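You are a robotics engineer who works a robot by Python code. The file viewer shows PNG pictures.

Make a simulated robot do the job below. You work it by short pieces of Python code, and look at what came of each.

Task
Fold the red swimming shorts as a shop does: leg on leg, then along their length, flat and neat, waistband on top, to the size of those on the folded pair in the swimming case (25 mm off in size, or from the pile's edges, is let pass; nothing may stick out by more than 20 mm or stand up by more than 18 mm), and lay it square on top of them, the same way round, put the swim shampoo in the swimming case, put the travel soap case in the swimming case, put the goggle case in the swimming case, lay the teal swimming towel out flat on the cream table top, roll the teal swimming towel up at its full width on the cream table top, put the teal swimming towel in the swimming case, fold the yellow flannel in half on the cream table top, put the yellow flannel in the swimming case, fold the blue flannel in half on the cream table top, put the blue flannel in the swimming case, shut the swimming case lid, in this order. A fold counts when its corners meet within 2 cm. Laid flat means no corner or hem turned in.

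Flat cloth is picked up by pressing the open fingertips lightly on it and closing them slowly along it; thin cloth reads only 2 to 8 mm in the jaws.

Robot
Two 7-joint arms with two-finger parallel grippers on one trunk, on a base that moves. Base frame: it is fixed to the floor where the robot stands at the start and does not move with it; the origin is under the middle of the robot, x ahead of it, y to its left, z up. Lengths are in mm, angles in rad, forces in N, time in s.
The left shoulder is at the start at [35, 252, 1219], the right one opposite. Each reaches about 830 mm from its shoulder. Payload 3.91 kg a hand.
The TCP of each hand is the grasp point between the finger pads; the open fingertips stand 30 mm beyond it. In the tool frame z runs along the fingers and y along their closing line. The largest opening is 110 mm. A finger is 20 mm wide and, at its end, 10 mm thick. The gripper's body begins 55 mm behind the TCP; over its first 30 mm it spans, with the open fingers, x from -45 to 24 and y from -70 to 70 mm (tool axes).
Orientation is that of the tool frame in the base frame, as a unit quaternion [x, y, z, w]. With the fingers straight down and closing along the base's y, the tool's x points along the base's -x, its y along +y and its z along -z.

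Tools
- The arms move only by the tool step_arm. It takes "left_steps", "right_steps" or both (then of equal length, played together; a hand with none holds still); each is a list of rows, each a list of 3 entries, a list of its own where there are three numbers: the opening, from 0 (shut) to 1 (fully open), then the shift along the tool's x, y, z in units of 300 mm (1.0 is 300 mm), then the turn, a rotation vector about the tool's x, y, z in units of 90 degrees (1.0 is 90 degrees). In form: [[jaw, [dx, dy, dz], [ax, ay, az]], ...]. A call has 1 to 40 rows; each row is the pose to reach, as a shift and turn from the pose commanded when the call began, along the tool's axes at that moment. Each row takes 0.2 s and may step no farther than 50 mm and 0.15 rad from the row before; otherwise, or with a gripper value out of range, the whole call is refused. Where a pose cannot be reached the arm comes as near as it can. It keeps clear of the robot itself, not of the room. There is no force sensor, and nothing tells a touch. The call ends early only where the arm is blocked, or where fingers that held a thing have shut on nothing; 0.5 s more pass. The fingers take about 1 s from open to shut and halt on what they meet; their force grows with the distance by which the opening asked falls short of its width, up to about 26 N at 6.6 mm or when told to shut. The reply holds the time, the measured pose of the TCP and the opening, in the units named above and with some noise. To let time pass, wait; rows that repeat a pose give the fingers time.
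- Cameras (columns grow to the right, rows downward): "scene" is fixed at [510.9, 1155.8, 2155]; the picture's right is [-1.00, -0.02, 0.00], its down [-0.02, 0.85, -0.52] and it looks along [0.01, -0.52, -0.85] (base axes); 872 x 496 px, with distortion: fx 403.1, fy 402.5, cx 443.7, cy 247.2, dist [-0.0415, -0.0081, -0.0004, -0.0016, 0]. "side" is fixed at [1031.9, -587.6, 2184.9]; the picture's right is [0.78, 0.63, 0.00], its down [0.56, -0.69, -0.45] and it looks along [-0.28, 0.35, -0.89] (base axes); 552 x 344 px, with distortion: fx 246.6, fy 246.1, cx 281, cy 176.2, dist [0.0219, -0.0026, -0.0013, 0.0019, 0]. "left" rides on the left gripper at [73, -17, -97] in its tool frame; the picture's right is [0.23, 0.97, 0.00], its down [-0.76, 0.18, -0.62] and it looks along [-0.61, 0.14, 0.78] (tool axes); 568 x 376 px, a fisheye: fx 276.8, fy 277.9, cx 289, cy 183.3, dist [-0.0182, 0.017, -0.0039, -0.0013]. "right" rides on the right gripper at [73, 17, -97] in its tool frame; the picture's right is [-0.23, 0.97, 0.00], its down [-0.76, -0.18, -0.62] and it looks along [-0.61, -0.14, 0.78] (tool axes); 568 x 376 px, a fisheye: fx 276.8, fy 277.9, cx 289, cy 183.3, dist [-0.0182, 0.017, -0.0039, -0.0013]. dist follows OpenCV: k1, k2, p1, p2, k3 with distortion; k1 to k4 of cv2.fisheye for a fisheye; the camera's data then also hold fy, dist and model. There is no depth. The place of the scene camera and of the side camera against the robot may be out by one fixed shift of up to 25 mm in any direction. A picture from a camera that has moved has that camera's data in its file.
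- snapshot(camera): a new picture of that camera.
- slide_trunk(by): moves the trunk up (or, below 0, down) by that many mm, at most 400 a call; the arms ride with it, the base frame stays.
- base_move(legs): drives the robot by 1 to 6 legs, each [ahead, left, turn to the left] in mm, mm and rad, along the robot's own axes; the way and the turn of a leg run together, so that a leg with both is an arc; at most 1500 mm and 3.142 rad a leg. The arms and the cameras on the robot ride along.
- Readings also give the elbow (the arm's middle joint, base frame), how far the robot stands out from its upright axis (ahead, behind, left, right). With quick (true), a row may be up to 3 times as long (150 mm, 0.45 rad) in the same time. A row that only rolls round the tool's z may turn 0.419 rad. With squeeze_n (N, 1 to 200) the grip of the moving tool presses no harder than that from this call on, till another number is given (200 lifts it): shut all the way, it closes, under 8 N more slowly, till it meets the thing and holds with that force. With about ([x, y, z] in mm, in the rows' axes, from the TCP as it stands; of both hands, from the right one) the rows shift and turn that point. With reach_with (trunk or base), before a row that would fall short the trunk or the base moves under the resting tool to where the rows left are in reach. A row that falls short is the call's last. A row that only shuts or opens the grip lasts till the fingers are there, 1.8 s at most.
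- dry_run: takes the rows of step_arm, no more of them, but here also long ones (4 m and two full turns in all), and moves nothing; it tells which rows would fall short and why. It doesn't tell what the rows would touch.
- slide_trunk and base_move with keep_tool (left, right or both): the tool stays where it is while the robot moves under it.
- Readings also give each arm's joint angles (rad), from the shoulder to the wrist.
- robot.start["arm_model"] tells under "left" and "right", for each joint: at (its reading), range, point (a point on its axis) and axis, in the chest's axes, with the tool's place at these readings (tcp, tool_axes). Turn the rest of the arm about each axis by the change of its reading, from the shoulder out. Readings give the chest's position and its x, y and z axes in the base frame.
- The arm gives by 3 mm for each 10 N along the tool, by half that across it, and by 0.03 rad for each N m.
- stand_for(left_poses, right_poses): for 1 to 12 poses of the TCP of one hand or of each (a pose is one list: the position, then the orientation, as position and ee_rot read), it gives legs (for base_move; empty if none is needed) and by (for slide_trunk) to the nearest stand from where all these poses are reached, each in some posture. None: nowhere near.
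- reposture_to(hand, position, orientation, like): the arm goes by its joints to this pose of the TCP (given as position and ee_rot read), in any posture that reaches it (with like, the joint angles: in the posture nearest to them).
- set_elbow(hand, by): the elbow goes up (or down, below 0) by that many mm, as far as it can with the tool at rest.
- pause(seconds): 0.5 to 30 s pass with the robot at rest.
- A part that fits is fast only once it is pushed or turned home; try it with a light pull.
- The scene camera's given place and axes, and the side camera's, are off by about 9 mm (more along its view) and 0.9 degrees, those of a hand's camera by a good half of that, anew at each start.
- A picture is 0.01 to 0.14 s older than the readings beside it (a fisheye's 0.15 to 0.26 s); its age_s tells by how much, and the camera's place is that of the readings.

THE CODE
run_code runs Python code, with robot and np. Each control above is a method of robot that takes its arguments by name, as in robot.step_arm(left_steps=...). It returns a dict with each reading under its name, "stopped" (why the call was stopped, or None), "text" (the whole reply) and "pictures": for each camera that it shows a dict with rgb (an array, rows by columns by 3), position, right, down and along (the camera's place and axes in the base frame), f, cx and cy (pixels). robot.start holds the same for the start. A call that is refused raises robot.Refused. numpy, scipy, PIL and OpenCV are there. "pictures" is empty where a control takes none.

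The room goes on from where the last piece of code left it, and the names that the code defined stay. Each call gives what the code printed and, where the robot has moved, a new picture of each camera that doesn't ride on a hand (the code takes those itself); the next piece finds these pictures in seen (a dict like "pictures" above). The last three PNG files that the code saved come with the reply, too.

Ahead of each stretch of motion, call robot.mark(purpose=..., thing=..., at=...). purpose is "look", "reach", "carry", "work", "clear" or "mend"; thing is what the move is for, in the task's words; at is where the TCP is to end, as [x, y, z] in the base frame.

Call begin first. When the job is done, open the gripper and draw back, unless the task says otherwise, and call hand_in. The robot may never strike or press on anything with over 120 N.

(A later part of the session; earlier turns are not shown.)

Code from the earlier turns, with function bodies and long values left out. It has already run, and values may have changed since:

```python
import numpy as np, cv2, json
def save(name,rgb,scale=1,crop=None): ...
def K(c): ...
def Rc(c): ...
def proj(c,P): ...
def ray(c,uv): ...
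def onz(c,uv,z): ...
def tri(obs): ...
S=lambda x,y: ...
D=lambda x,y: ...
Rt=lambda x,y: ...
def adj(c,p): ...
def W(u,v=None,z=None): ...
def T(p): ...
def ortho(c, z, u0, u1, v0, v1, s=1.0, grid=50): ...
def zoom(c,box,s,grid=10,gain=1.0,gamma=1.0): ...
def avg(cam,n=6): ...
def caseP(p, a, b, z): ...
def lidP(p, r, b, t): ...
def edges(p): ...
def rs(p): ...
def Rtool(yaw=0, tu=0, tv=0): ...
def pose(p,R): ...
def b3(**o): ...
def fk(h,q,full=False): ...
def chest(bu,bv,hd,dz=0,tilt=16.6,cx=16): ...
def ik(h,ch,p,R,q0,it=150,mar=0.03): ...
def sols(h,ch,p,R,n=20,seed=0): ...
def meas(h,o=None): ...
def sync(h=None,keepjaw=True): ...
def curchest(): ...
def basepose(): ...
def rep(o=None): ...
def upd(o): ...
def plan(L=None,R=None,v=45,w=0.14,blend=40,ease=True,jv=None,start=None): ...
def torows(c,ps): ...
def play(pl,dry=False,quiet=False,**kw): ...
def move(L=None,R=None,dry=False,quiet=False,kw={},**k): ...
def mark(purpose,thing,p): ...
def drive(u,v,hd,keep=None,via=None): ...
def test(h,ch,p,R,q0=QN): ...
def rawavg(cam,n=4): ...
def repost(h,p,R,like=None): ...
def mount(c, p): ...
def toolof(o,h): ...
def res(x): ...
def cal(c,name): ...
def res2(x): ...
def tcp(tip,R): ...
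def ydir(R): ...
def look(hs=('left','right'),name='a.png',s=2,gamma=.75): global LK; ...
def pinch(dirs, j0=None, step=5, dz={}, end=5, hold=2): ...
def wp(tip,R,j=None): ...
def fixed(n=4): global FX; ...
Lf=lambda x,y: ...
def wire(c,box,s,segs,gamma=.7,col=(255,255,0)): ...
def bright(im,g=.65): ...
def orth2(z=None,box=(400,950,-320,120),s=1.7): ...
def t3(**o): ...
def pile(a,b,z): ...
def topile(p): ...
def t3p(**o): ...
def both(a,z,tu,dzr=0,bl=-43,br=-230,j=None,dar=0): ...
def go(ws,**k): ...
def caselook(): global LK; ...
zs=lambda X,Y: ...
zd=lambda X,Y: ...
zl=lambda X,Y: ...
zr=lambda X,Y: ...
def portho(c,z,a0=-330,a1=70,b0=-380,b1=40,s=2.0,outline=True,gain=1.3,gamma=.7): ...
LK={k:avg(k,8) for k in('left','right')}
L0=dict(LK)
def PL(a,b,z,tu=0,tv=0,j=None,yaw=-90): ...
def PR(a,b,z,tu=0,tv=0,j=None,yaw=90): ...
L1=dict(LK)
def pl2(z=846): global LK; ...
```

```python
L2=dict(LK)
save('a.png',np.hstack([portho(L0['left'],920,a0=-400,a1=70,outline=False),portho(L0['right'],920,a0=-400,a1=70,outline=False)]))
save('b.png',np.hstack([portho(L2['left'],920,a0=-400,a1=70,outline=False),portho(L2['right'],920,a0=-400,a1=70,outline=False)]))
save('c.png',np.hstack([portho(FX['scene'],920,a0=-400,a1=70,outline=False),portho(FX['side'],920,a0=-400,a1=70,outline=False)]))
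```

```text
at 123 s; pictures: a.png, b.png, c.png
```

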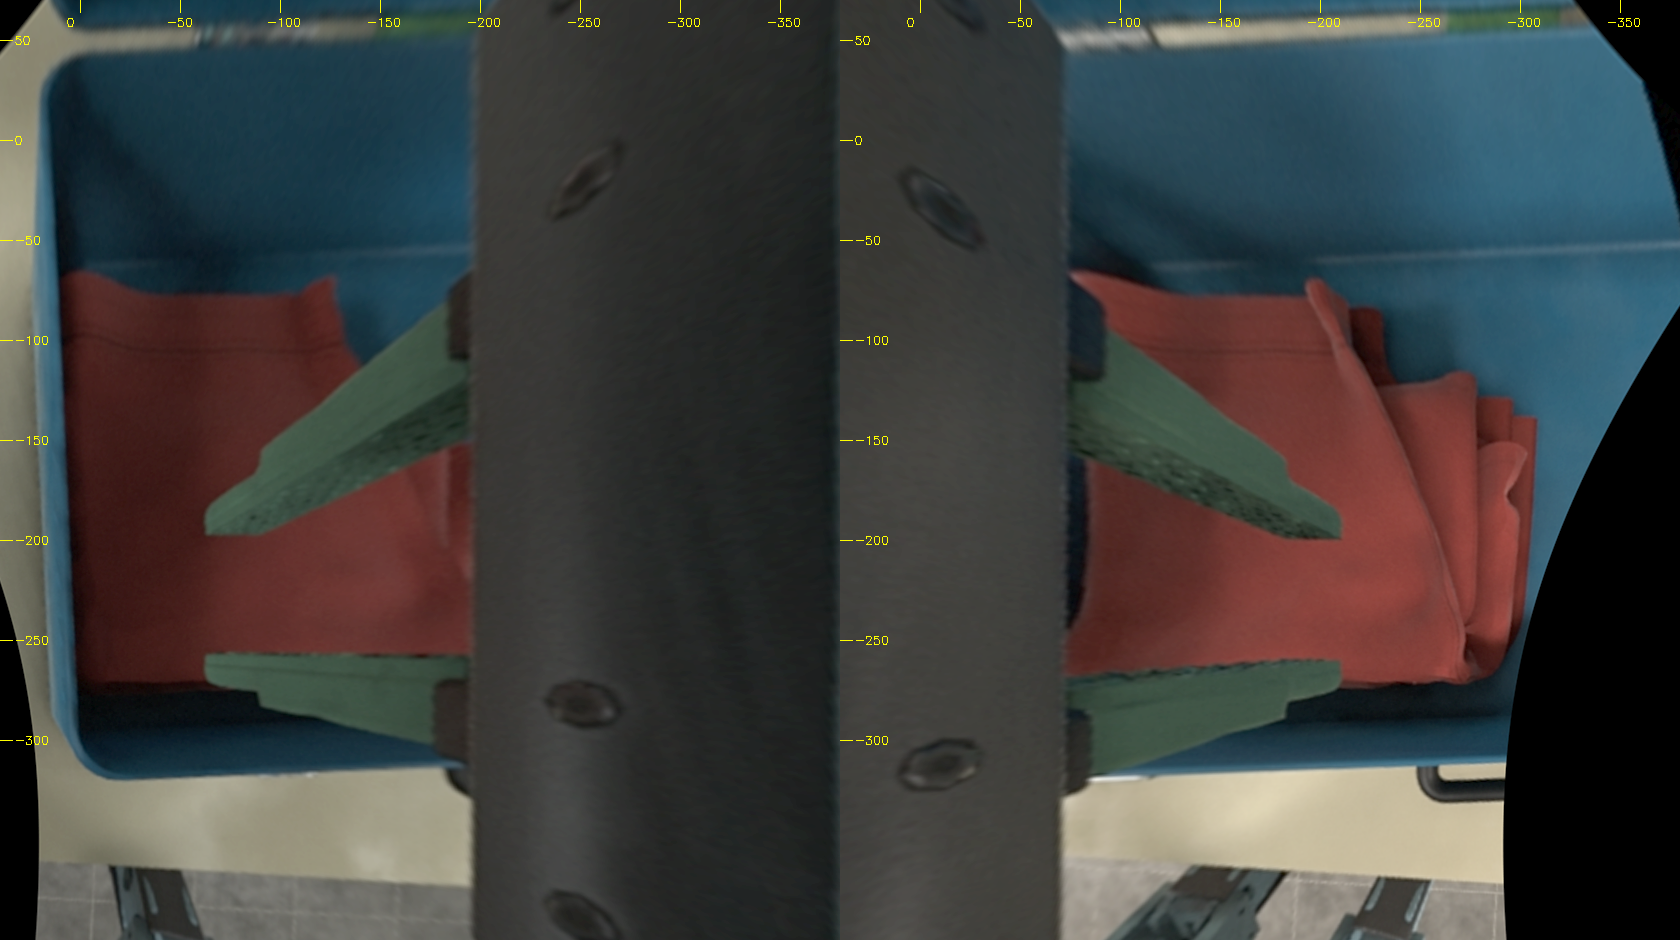

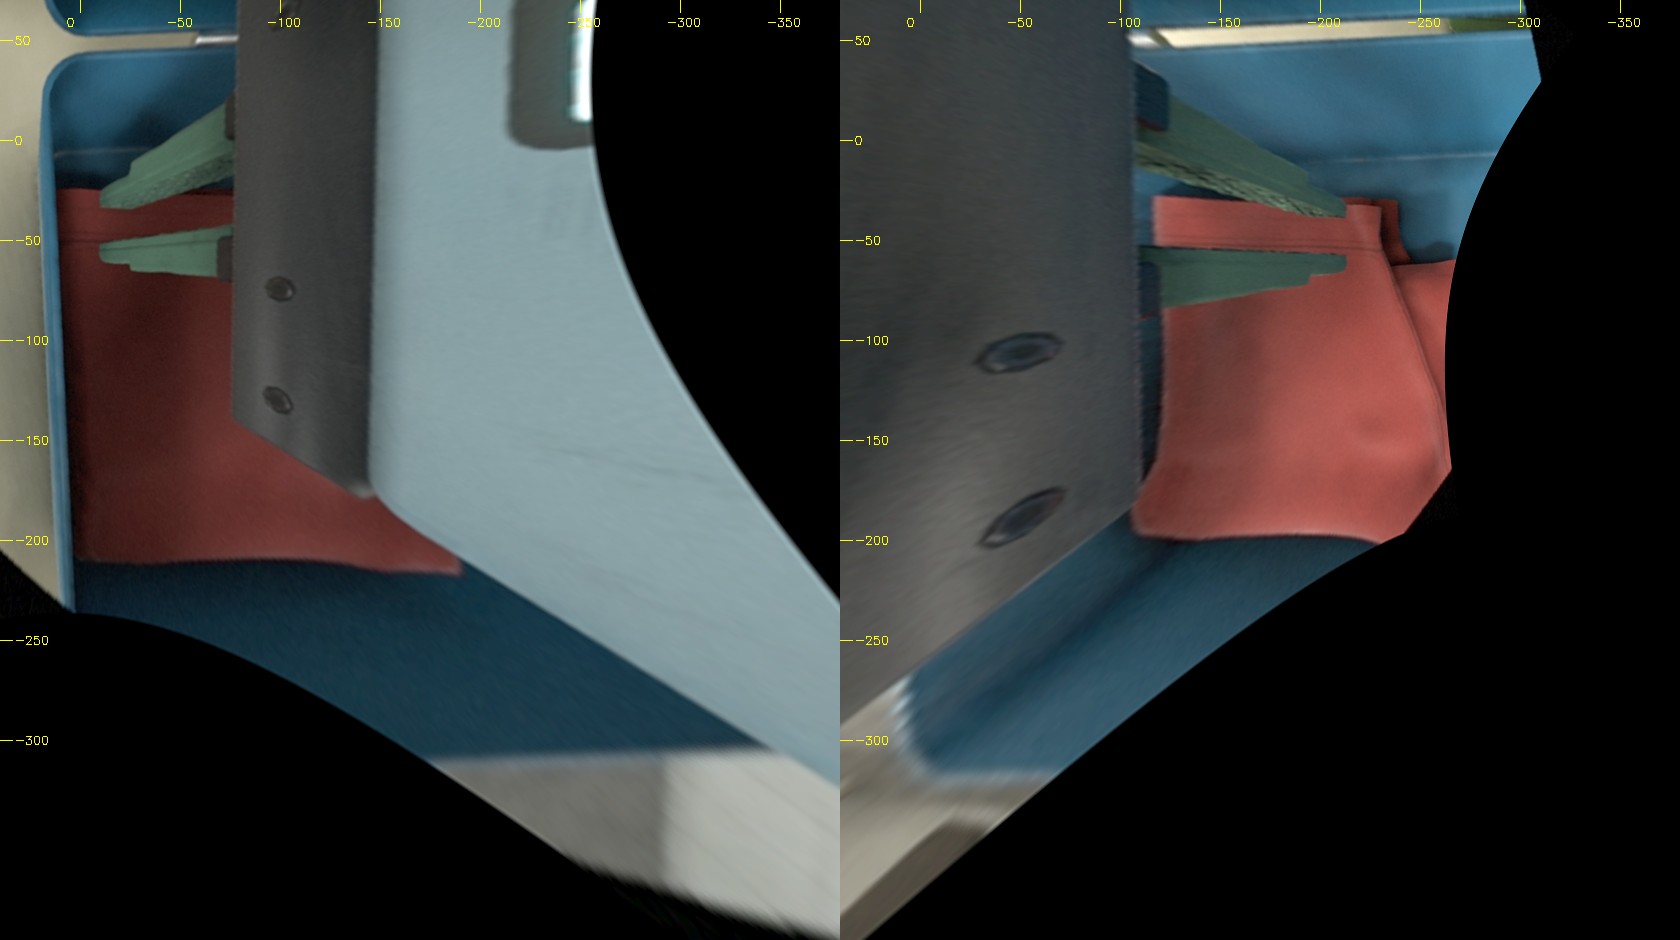

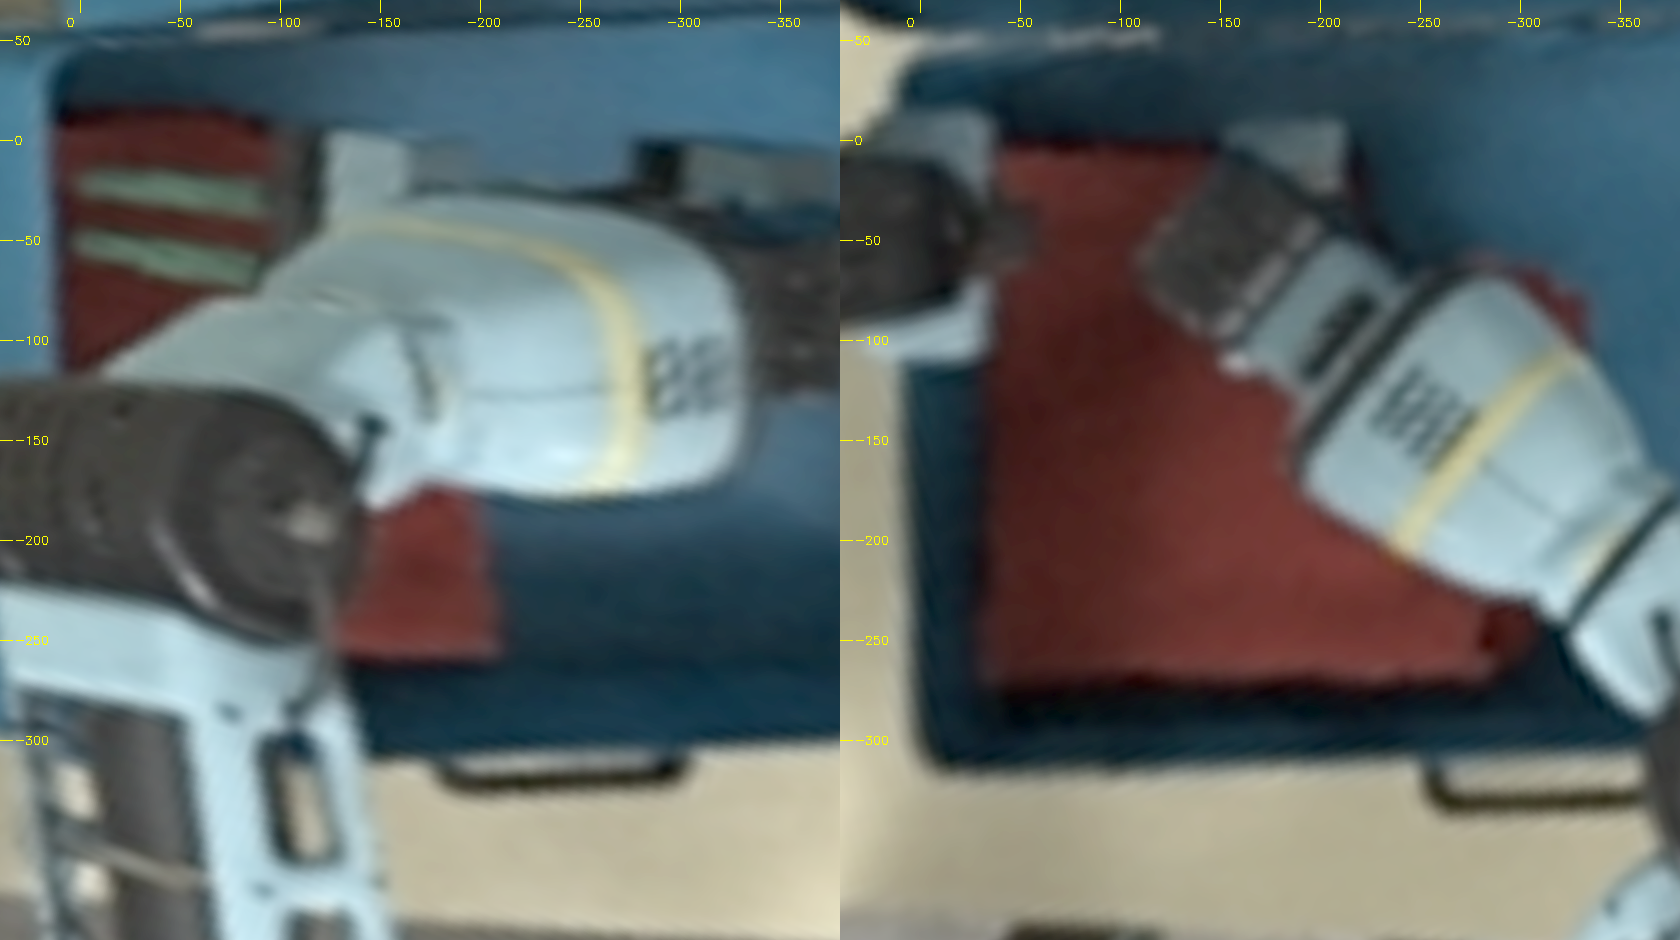

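```python
mark('work','red swimming shorts',pile(-268,-140,879))
move([PL(-225,-20,903,0,4,13),PL(-268,-18,878,0,3,13)],[PR(-225,-158,903,0,2,13),PR(-268,-154,878,0,0,13)],v=45,blend=30,dry=True)
pl=plan([PL(-225,-20,903,0,4,13),PL(-268,-18,876,0,3,13)],[PR(-225,-158,903,0,2,13),PR(-268,-154,876,0,0,13)],v=45,blend=30)
def addrows(pl,ws):
    for l,r in ws:
        if l is not None: pl['left'].append(l)
        if r is not None: pl['right'].append(r)
addrows(pl,[(PL(-269,-18,z,0,3,13),PR(-269,-154,z,0,0,13)) for z in(858,843,843)])
print(play(pl,dry=True)['text'][:200])
play(pl)
pl2(850)
```

```text
DRY 7 rows: every row is in reach
DRY 10 rows: every row is in reach
every row is in reach
t 125.2 stopped: None base [ 258.2 -365.5   -7.7] chest z 1224.0
  left [ 517.8 -331.9  877.3] err [-0.8 -0.5  4.3] rot 0.2 jaw 12.9 q [ 1.53  0.39 -1.83  2.27  1.11 -1.53  0.56] elb [ 641.  -62. 1107.]
  right [ 527.1 -464.8  874.6] err [-0.1  0.8  1.6] rot 0.5 jaw 12.3 q [ 1.54  0.43 -1.81  2.21  1.1  -1.46  0.07] elb [ 541. -771. 1111.]
left [-291.1   50.4  976.8]
right [-285.  -230.4  969.3]
at 127 s; pictures: scene, side, a.png, b.png, c.png
```

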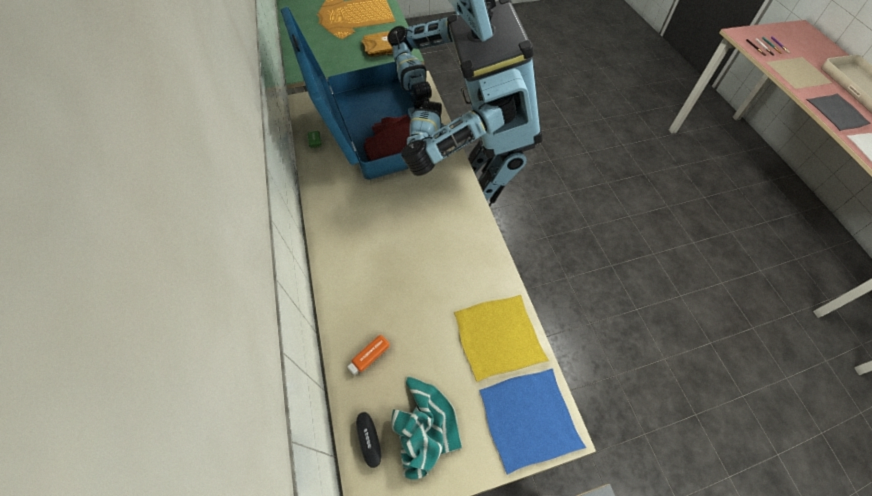

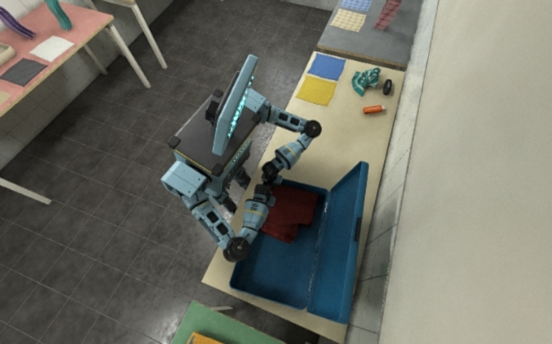

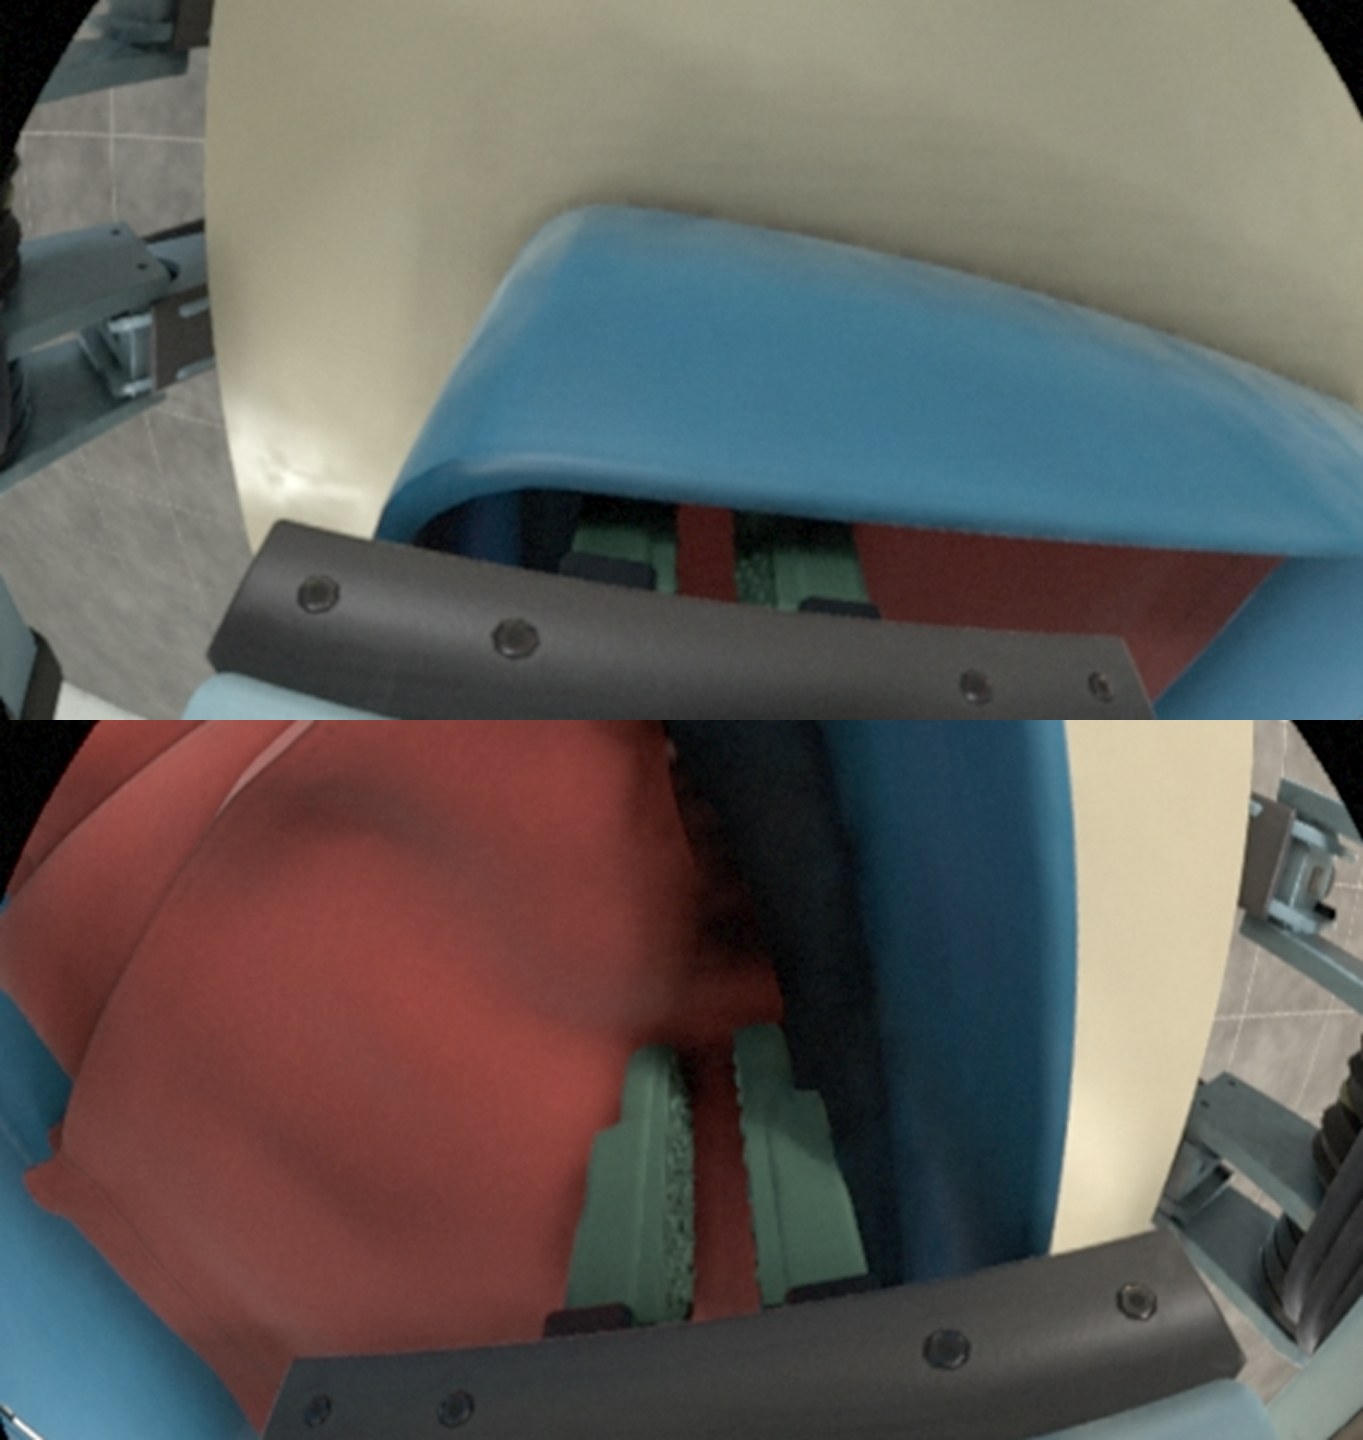

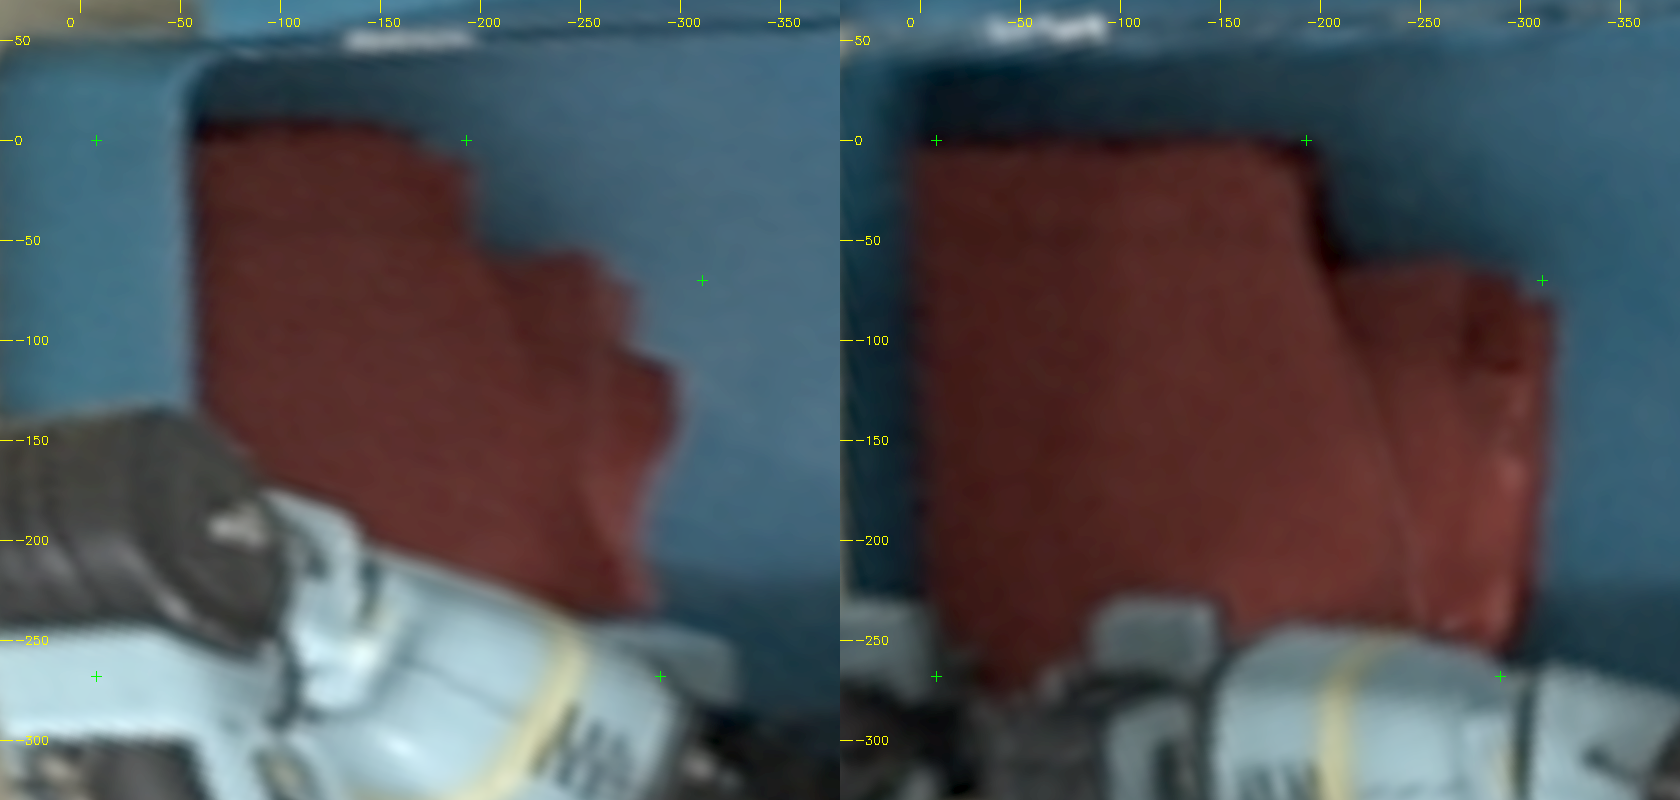

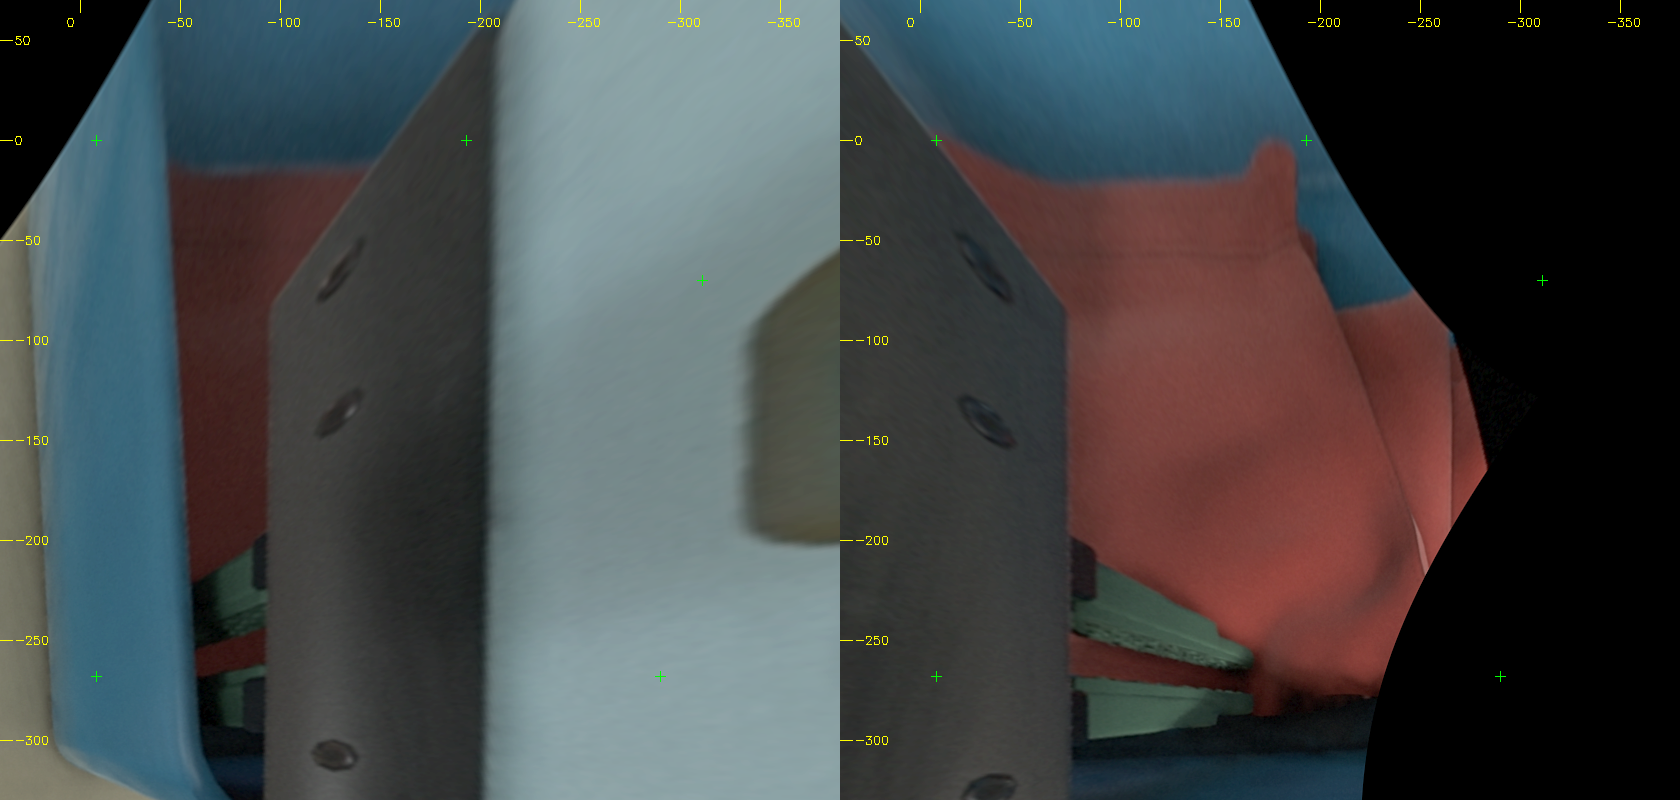

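```python
pl={'left':[],'right':[]}
bl,br=-18,-154
for nl,nr in[(-45,-181),(-72,-208),(-99,-235),(-126,-262)]:
    addrows(pl,[(PL(-269,bl,868),PR(-269,br,868)),(PL(-269,nl,873),PR(-269,nr,875)),(PL(-269,nl,852),PR(-269,nr,852)),(PL(-269,nl,841),PR(-269,nr,840)),(PL(-269,nl,841),PR(-269,nr,840))])
    bl,br=nl,nr
addrows(pl,[(PL(-269,bl,865),PR(-269,br,865)),(PL(-255,-120,895),PR(-255,-264,895)),(PL(-215,-105,905),PR(-215,-268,905)),(PL(-172,-90,905),PR(-172,-270,903)),(PL(-140,-75,905),PR(-135,-270,900))])
for h in pl: pl[h]=[(p,R,13) for p,R,j in pl[h]]
o=play(pl,dry=True)
if 'every row' in o['text']: play(pl)
pl2(845)
```

```text
DRY 25 rows: every row is in reach
t 136.4 stopped: None base [ 258.2 -365.5   -7.7] chest z 1223.4
  left [ 651.7 -378.4  934.2] err [ 0.7  0.2 -0.8] rot 0.1 jaw 13.1 q [ 1.66  0.37 -1.63  1.9   1.35 -1.51  0.17] elb [ 656.  -72. 1150.]
  right [ 668.7 -572.5  929.3] err [ 0.5  0.4 -0.7] rot 0.3 jaw 12.0 q [ 1.73  0.65 -1.71  1.91  1.4  -1.4  -0.49] elb [ 516. -835. 1177.]
left [-159.5    0.2 1030.7]
right [-149.5 -346.7 1024.4]
at 136 s; pictures: scene, side, a.png, b.png, c.png
```

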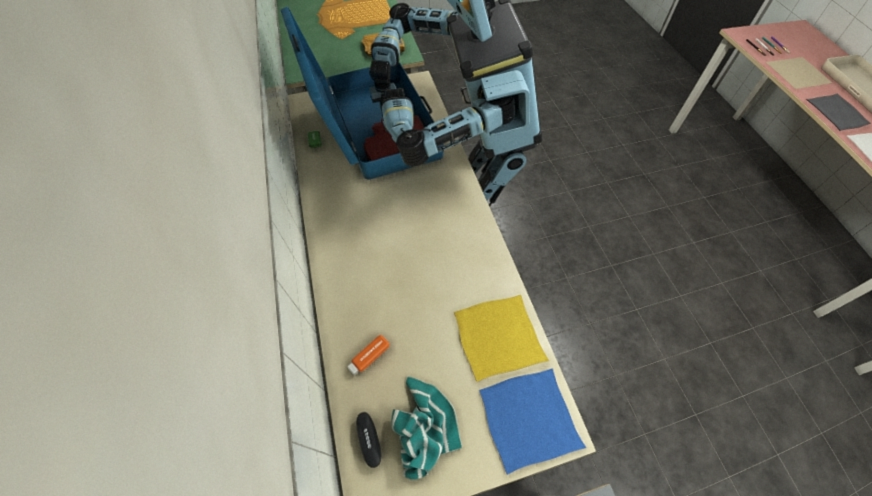

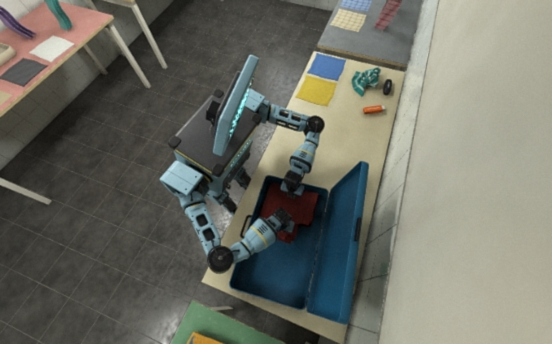

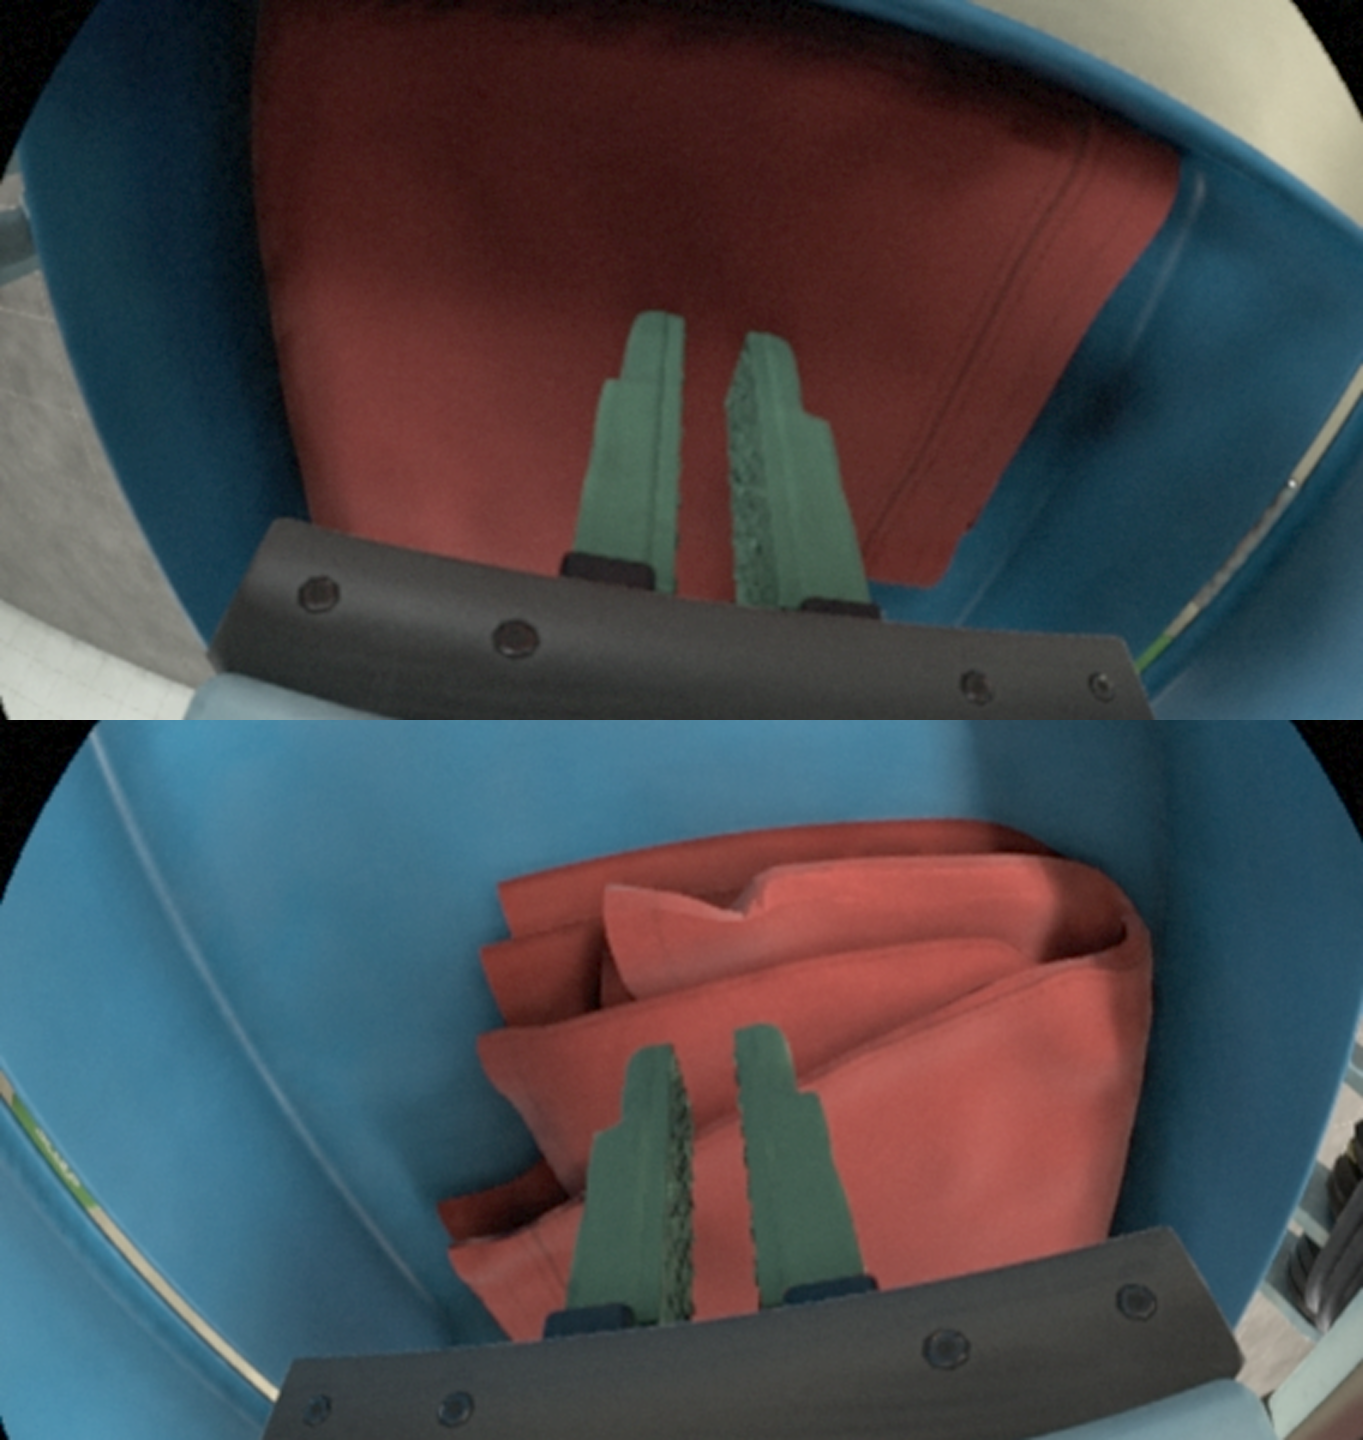

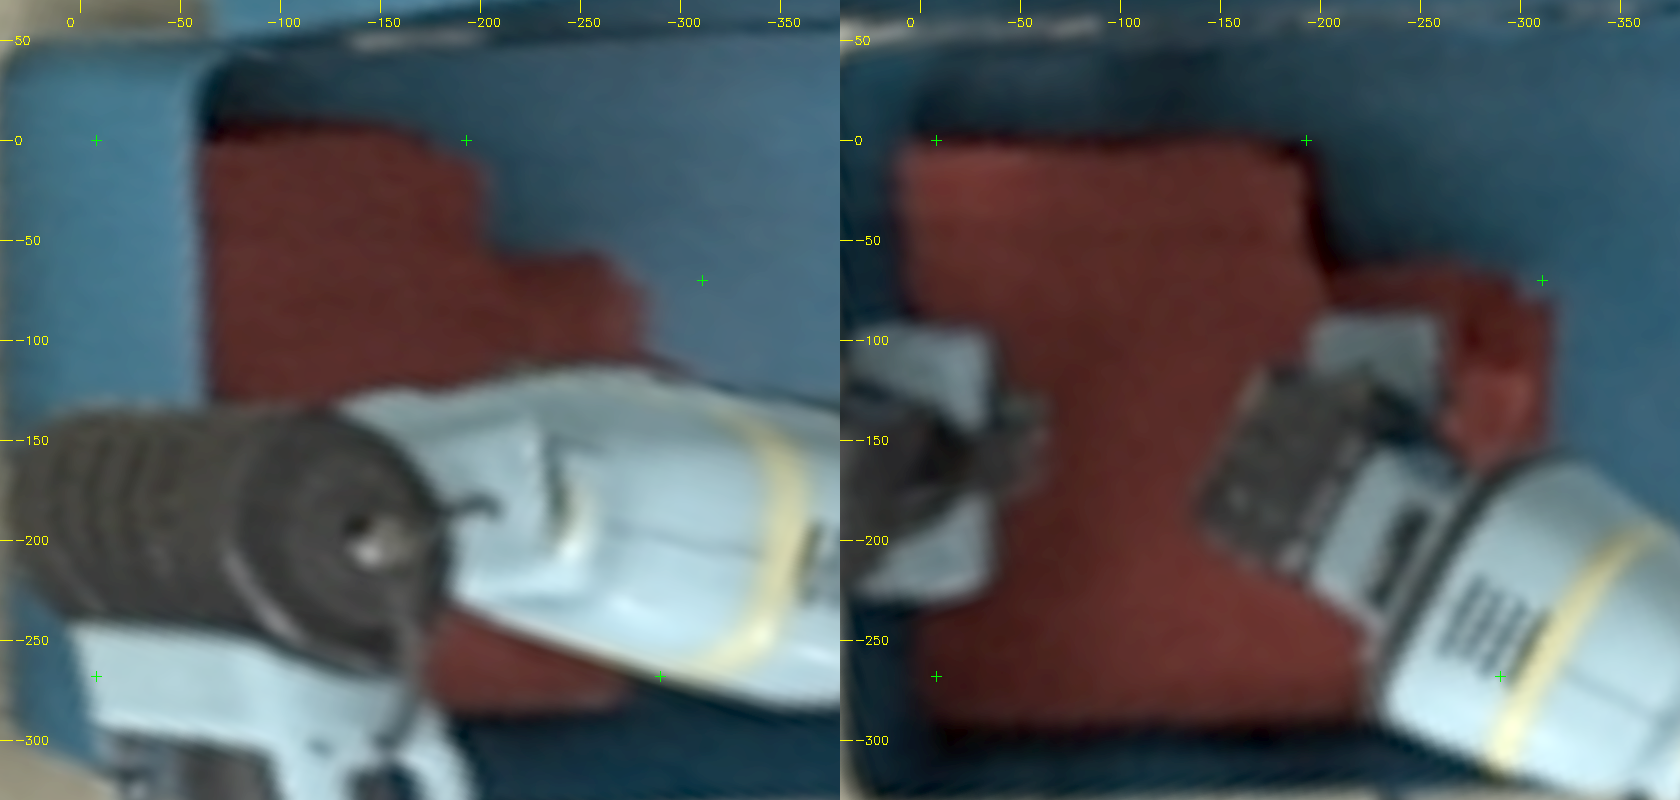

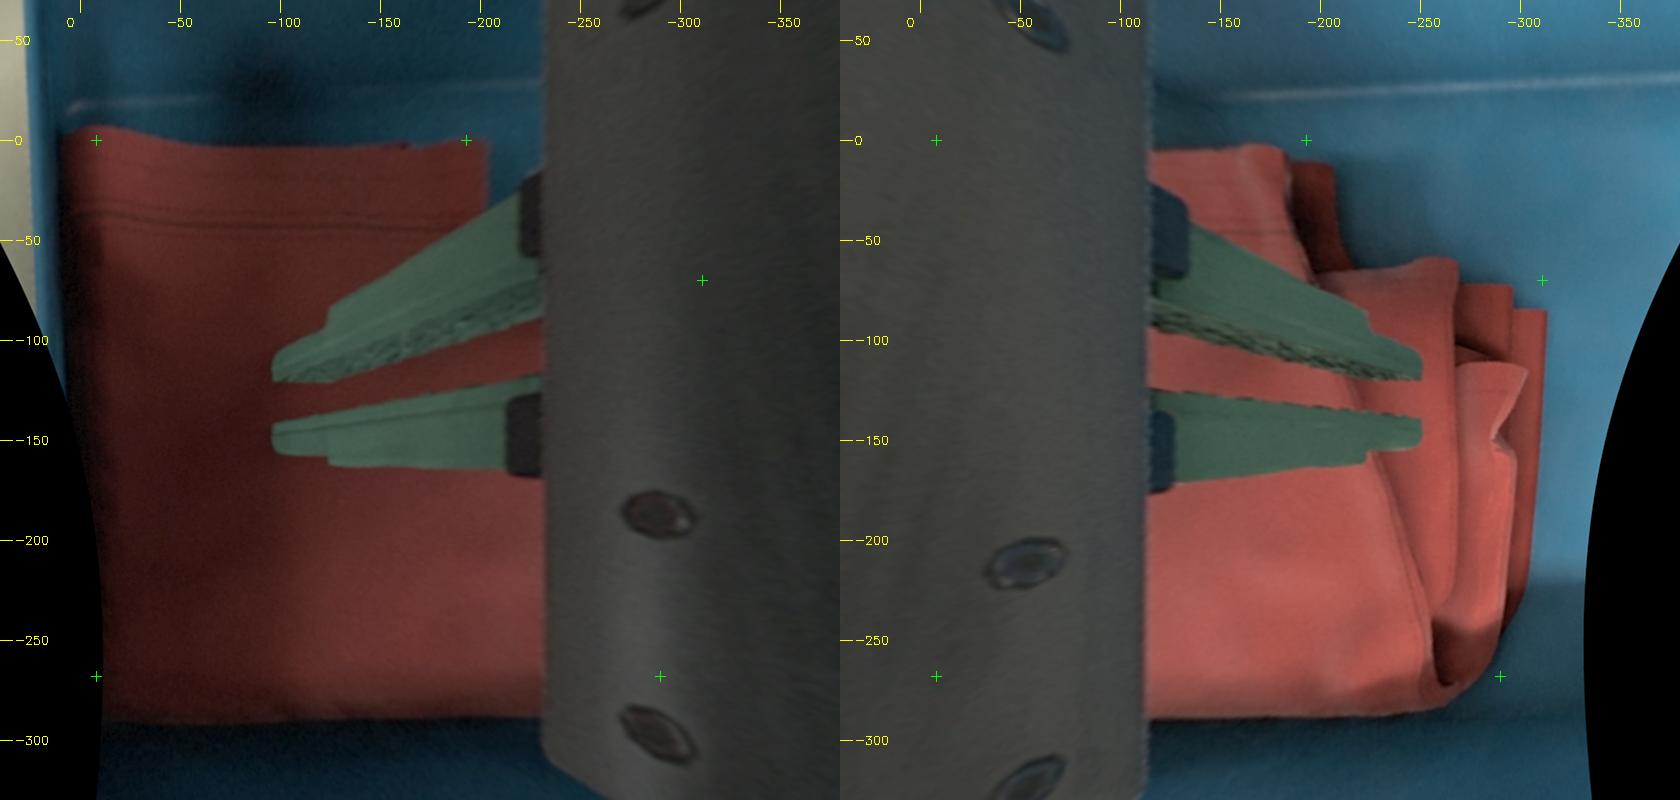

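```python
L3=dict(LK);c=avg('left',10)
save('a.png',np.hstack([portho(c,845,b0=-120,b1=50,s=3,gain=4,gamma=.6),portho(L2['right'],845,b0=-120,b1=50,s=3,gain=1.3),portho(L1['right'],845,b0=-120,b1=50,s=3,gain=1.3)]))
```

```text
at 136 s; pictures: a.png
```

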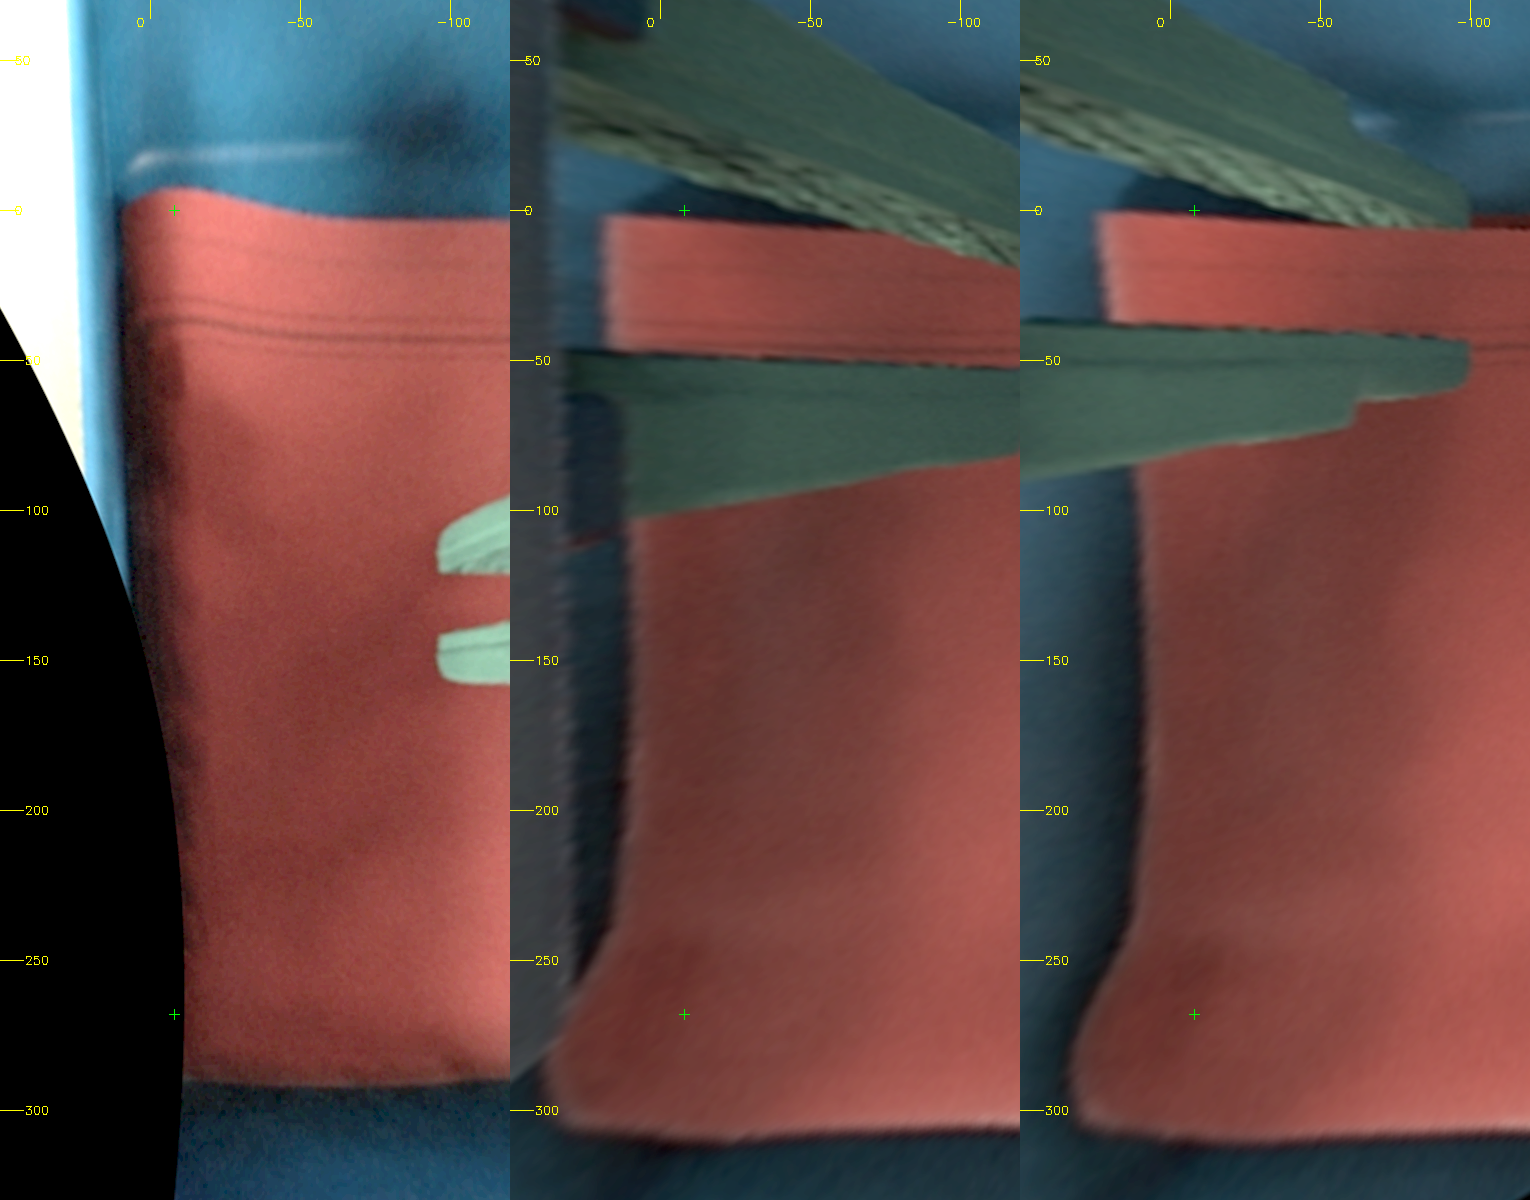

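```python
mark('work','red swimming shorts',pile(-143,-290,868))
go([(PL(-140,-70,925),PR(-141,-272,862)),(PL(-140,-66,940),PR(-141,-274,845)),(PL(-140,-62,955),PR(-141,-290,841)),(PL(-140,-60,965),PR(-141,-290,833))],v=[40,20,16,10],blend=4)
go([(PL(-140,-55,985),PR(-141,-290,870)),(PL(-150,-50,1010),PR(-150,-250,985,0,18))],v=45,blend=15)
pl2(845)
```

```text
DRY 5 rows: every row is in reach
t 138.5 stopped: None base [ 258.2 -365.5   -7.7] chest z 1223.6
  left [ 650.3 -364.1  994.9] err [ 0.3 -0.4 -0.1] rot 0.2 jaw 13.1 q [ 1.74  0.42 -1.54  1.97  1.46 -1.6   0.18] elb [ 658.  -57. 1180.]
  right [ 664.2 -590.1  869.8] err [0.7 3.2 6.8] rot 0.4 jaw 12.1 q [ 1.62  0.68 -1.76  1.85  1.29 -1.3  -0.54] elb [ 503. -841. 1147.]
DRY 5 rows: every row is in reach
t 140.7 stopped: None base [ 258.2 -365.5   -7.7] chest z 1223.0
  left [ 639.5 -355.3 1040.2] err [ 0.1 -1.   0.2] rot 0.3 jaw 13.1 q [ 1.82  0.45 -1.49  2.04  1.57 -1.65  0.22] elb [ 658.  -48. 1207.]
  right [ 652.2 -563.  1012.6] err [ 0.2  0.2 -0.9] rot 0.1 jaw 12.0 q [ 1.78  0.83 -1.54  2.03  1.66 -1.29 -0.59] elb [ 477. -876. 1197.]
left [-170.2   24.2 1136.7]
right [-167.4 -361.5 1079.5]
at 141 s; pictures: scene, side, a.png, b.png, c.png
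```

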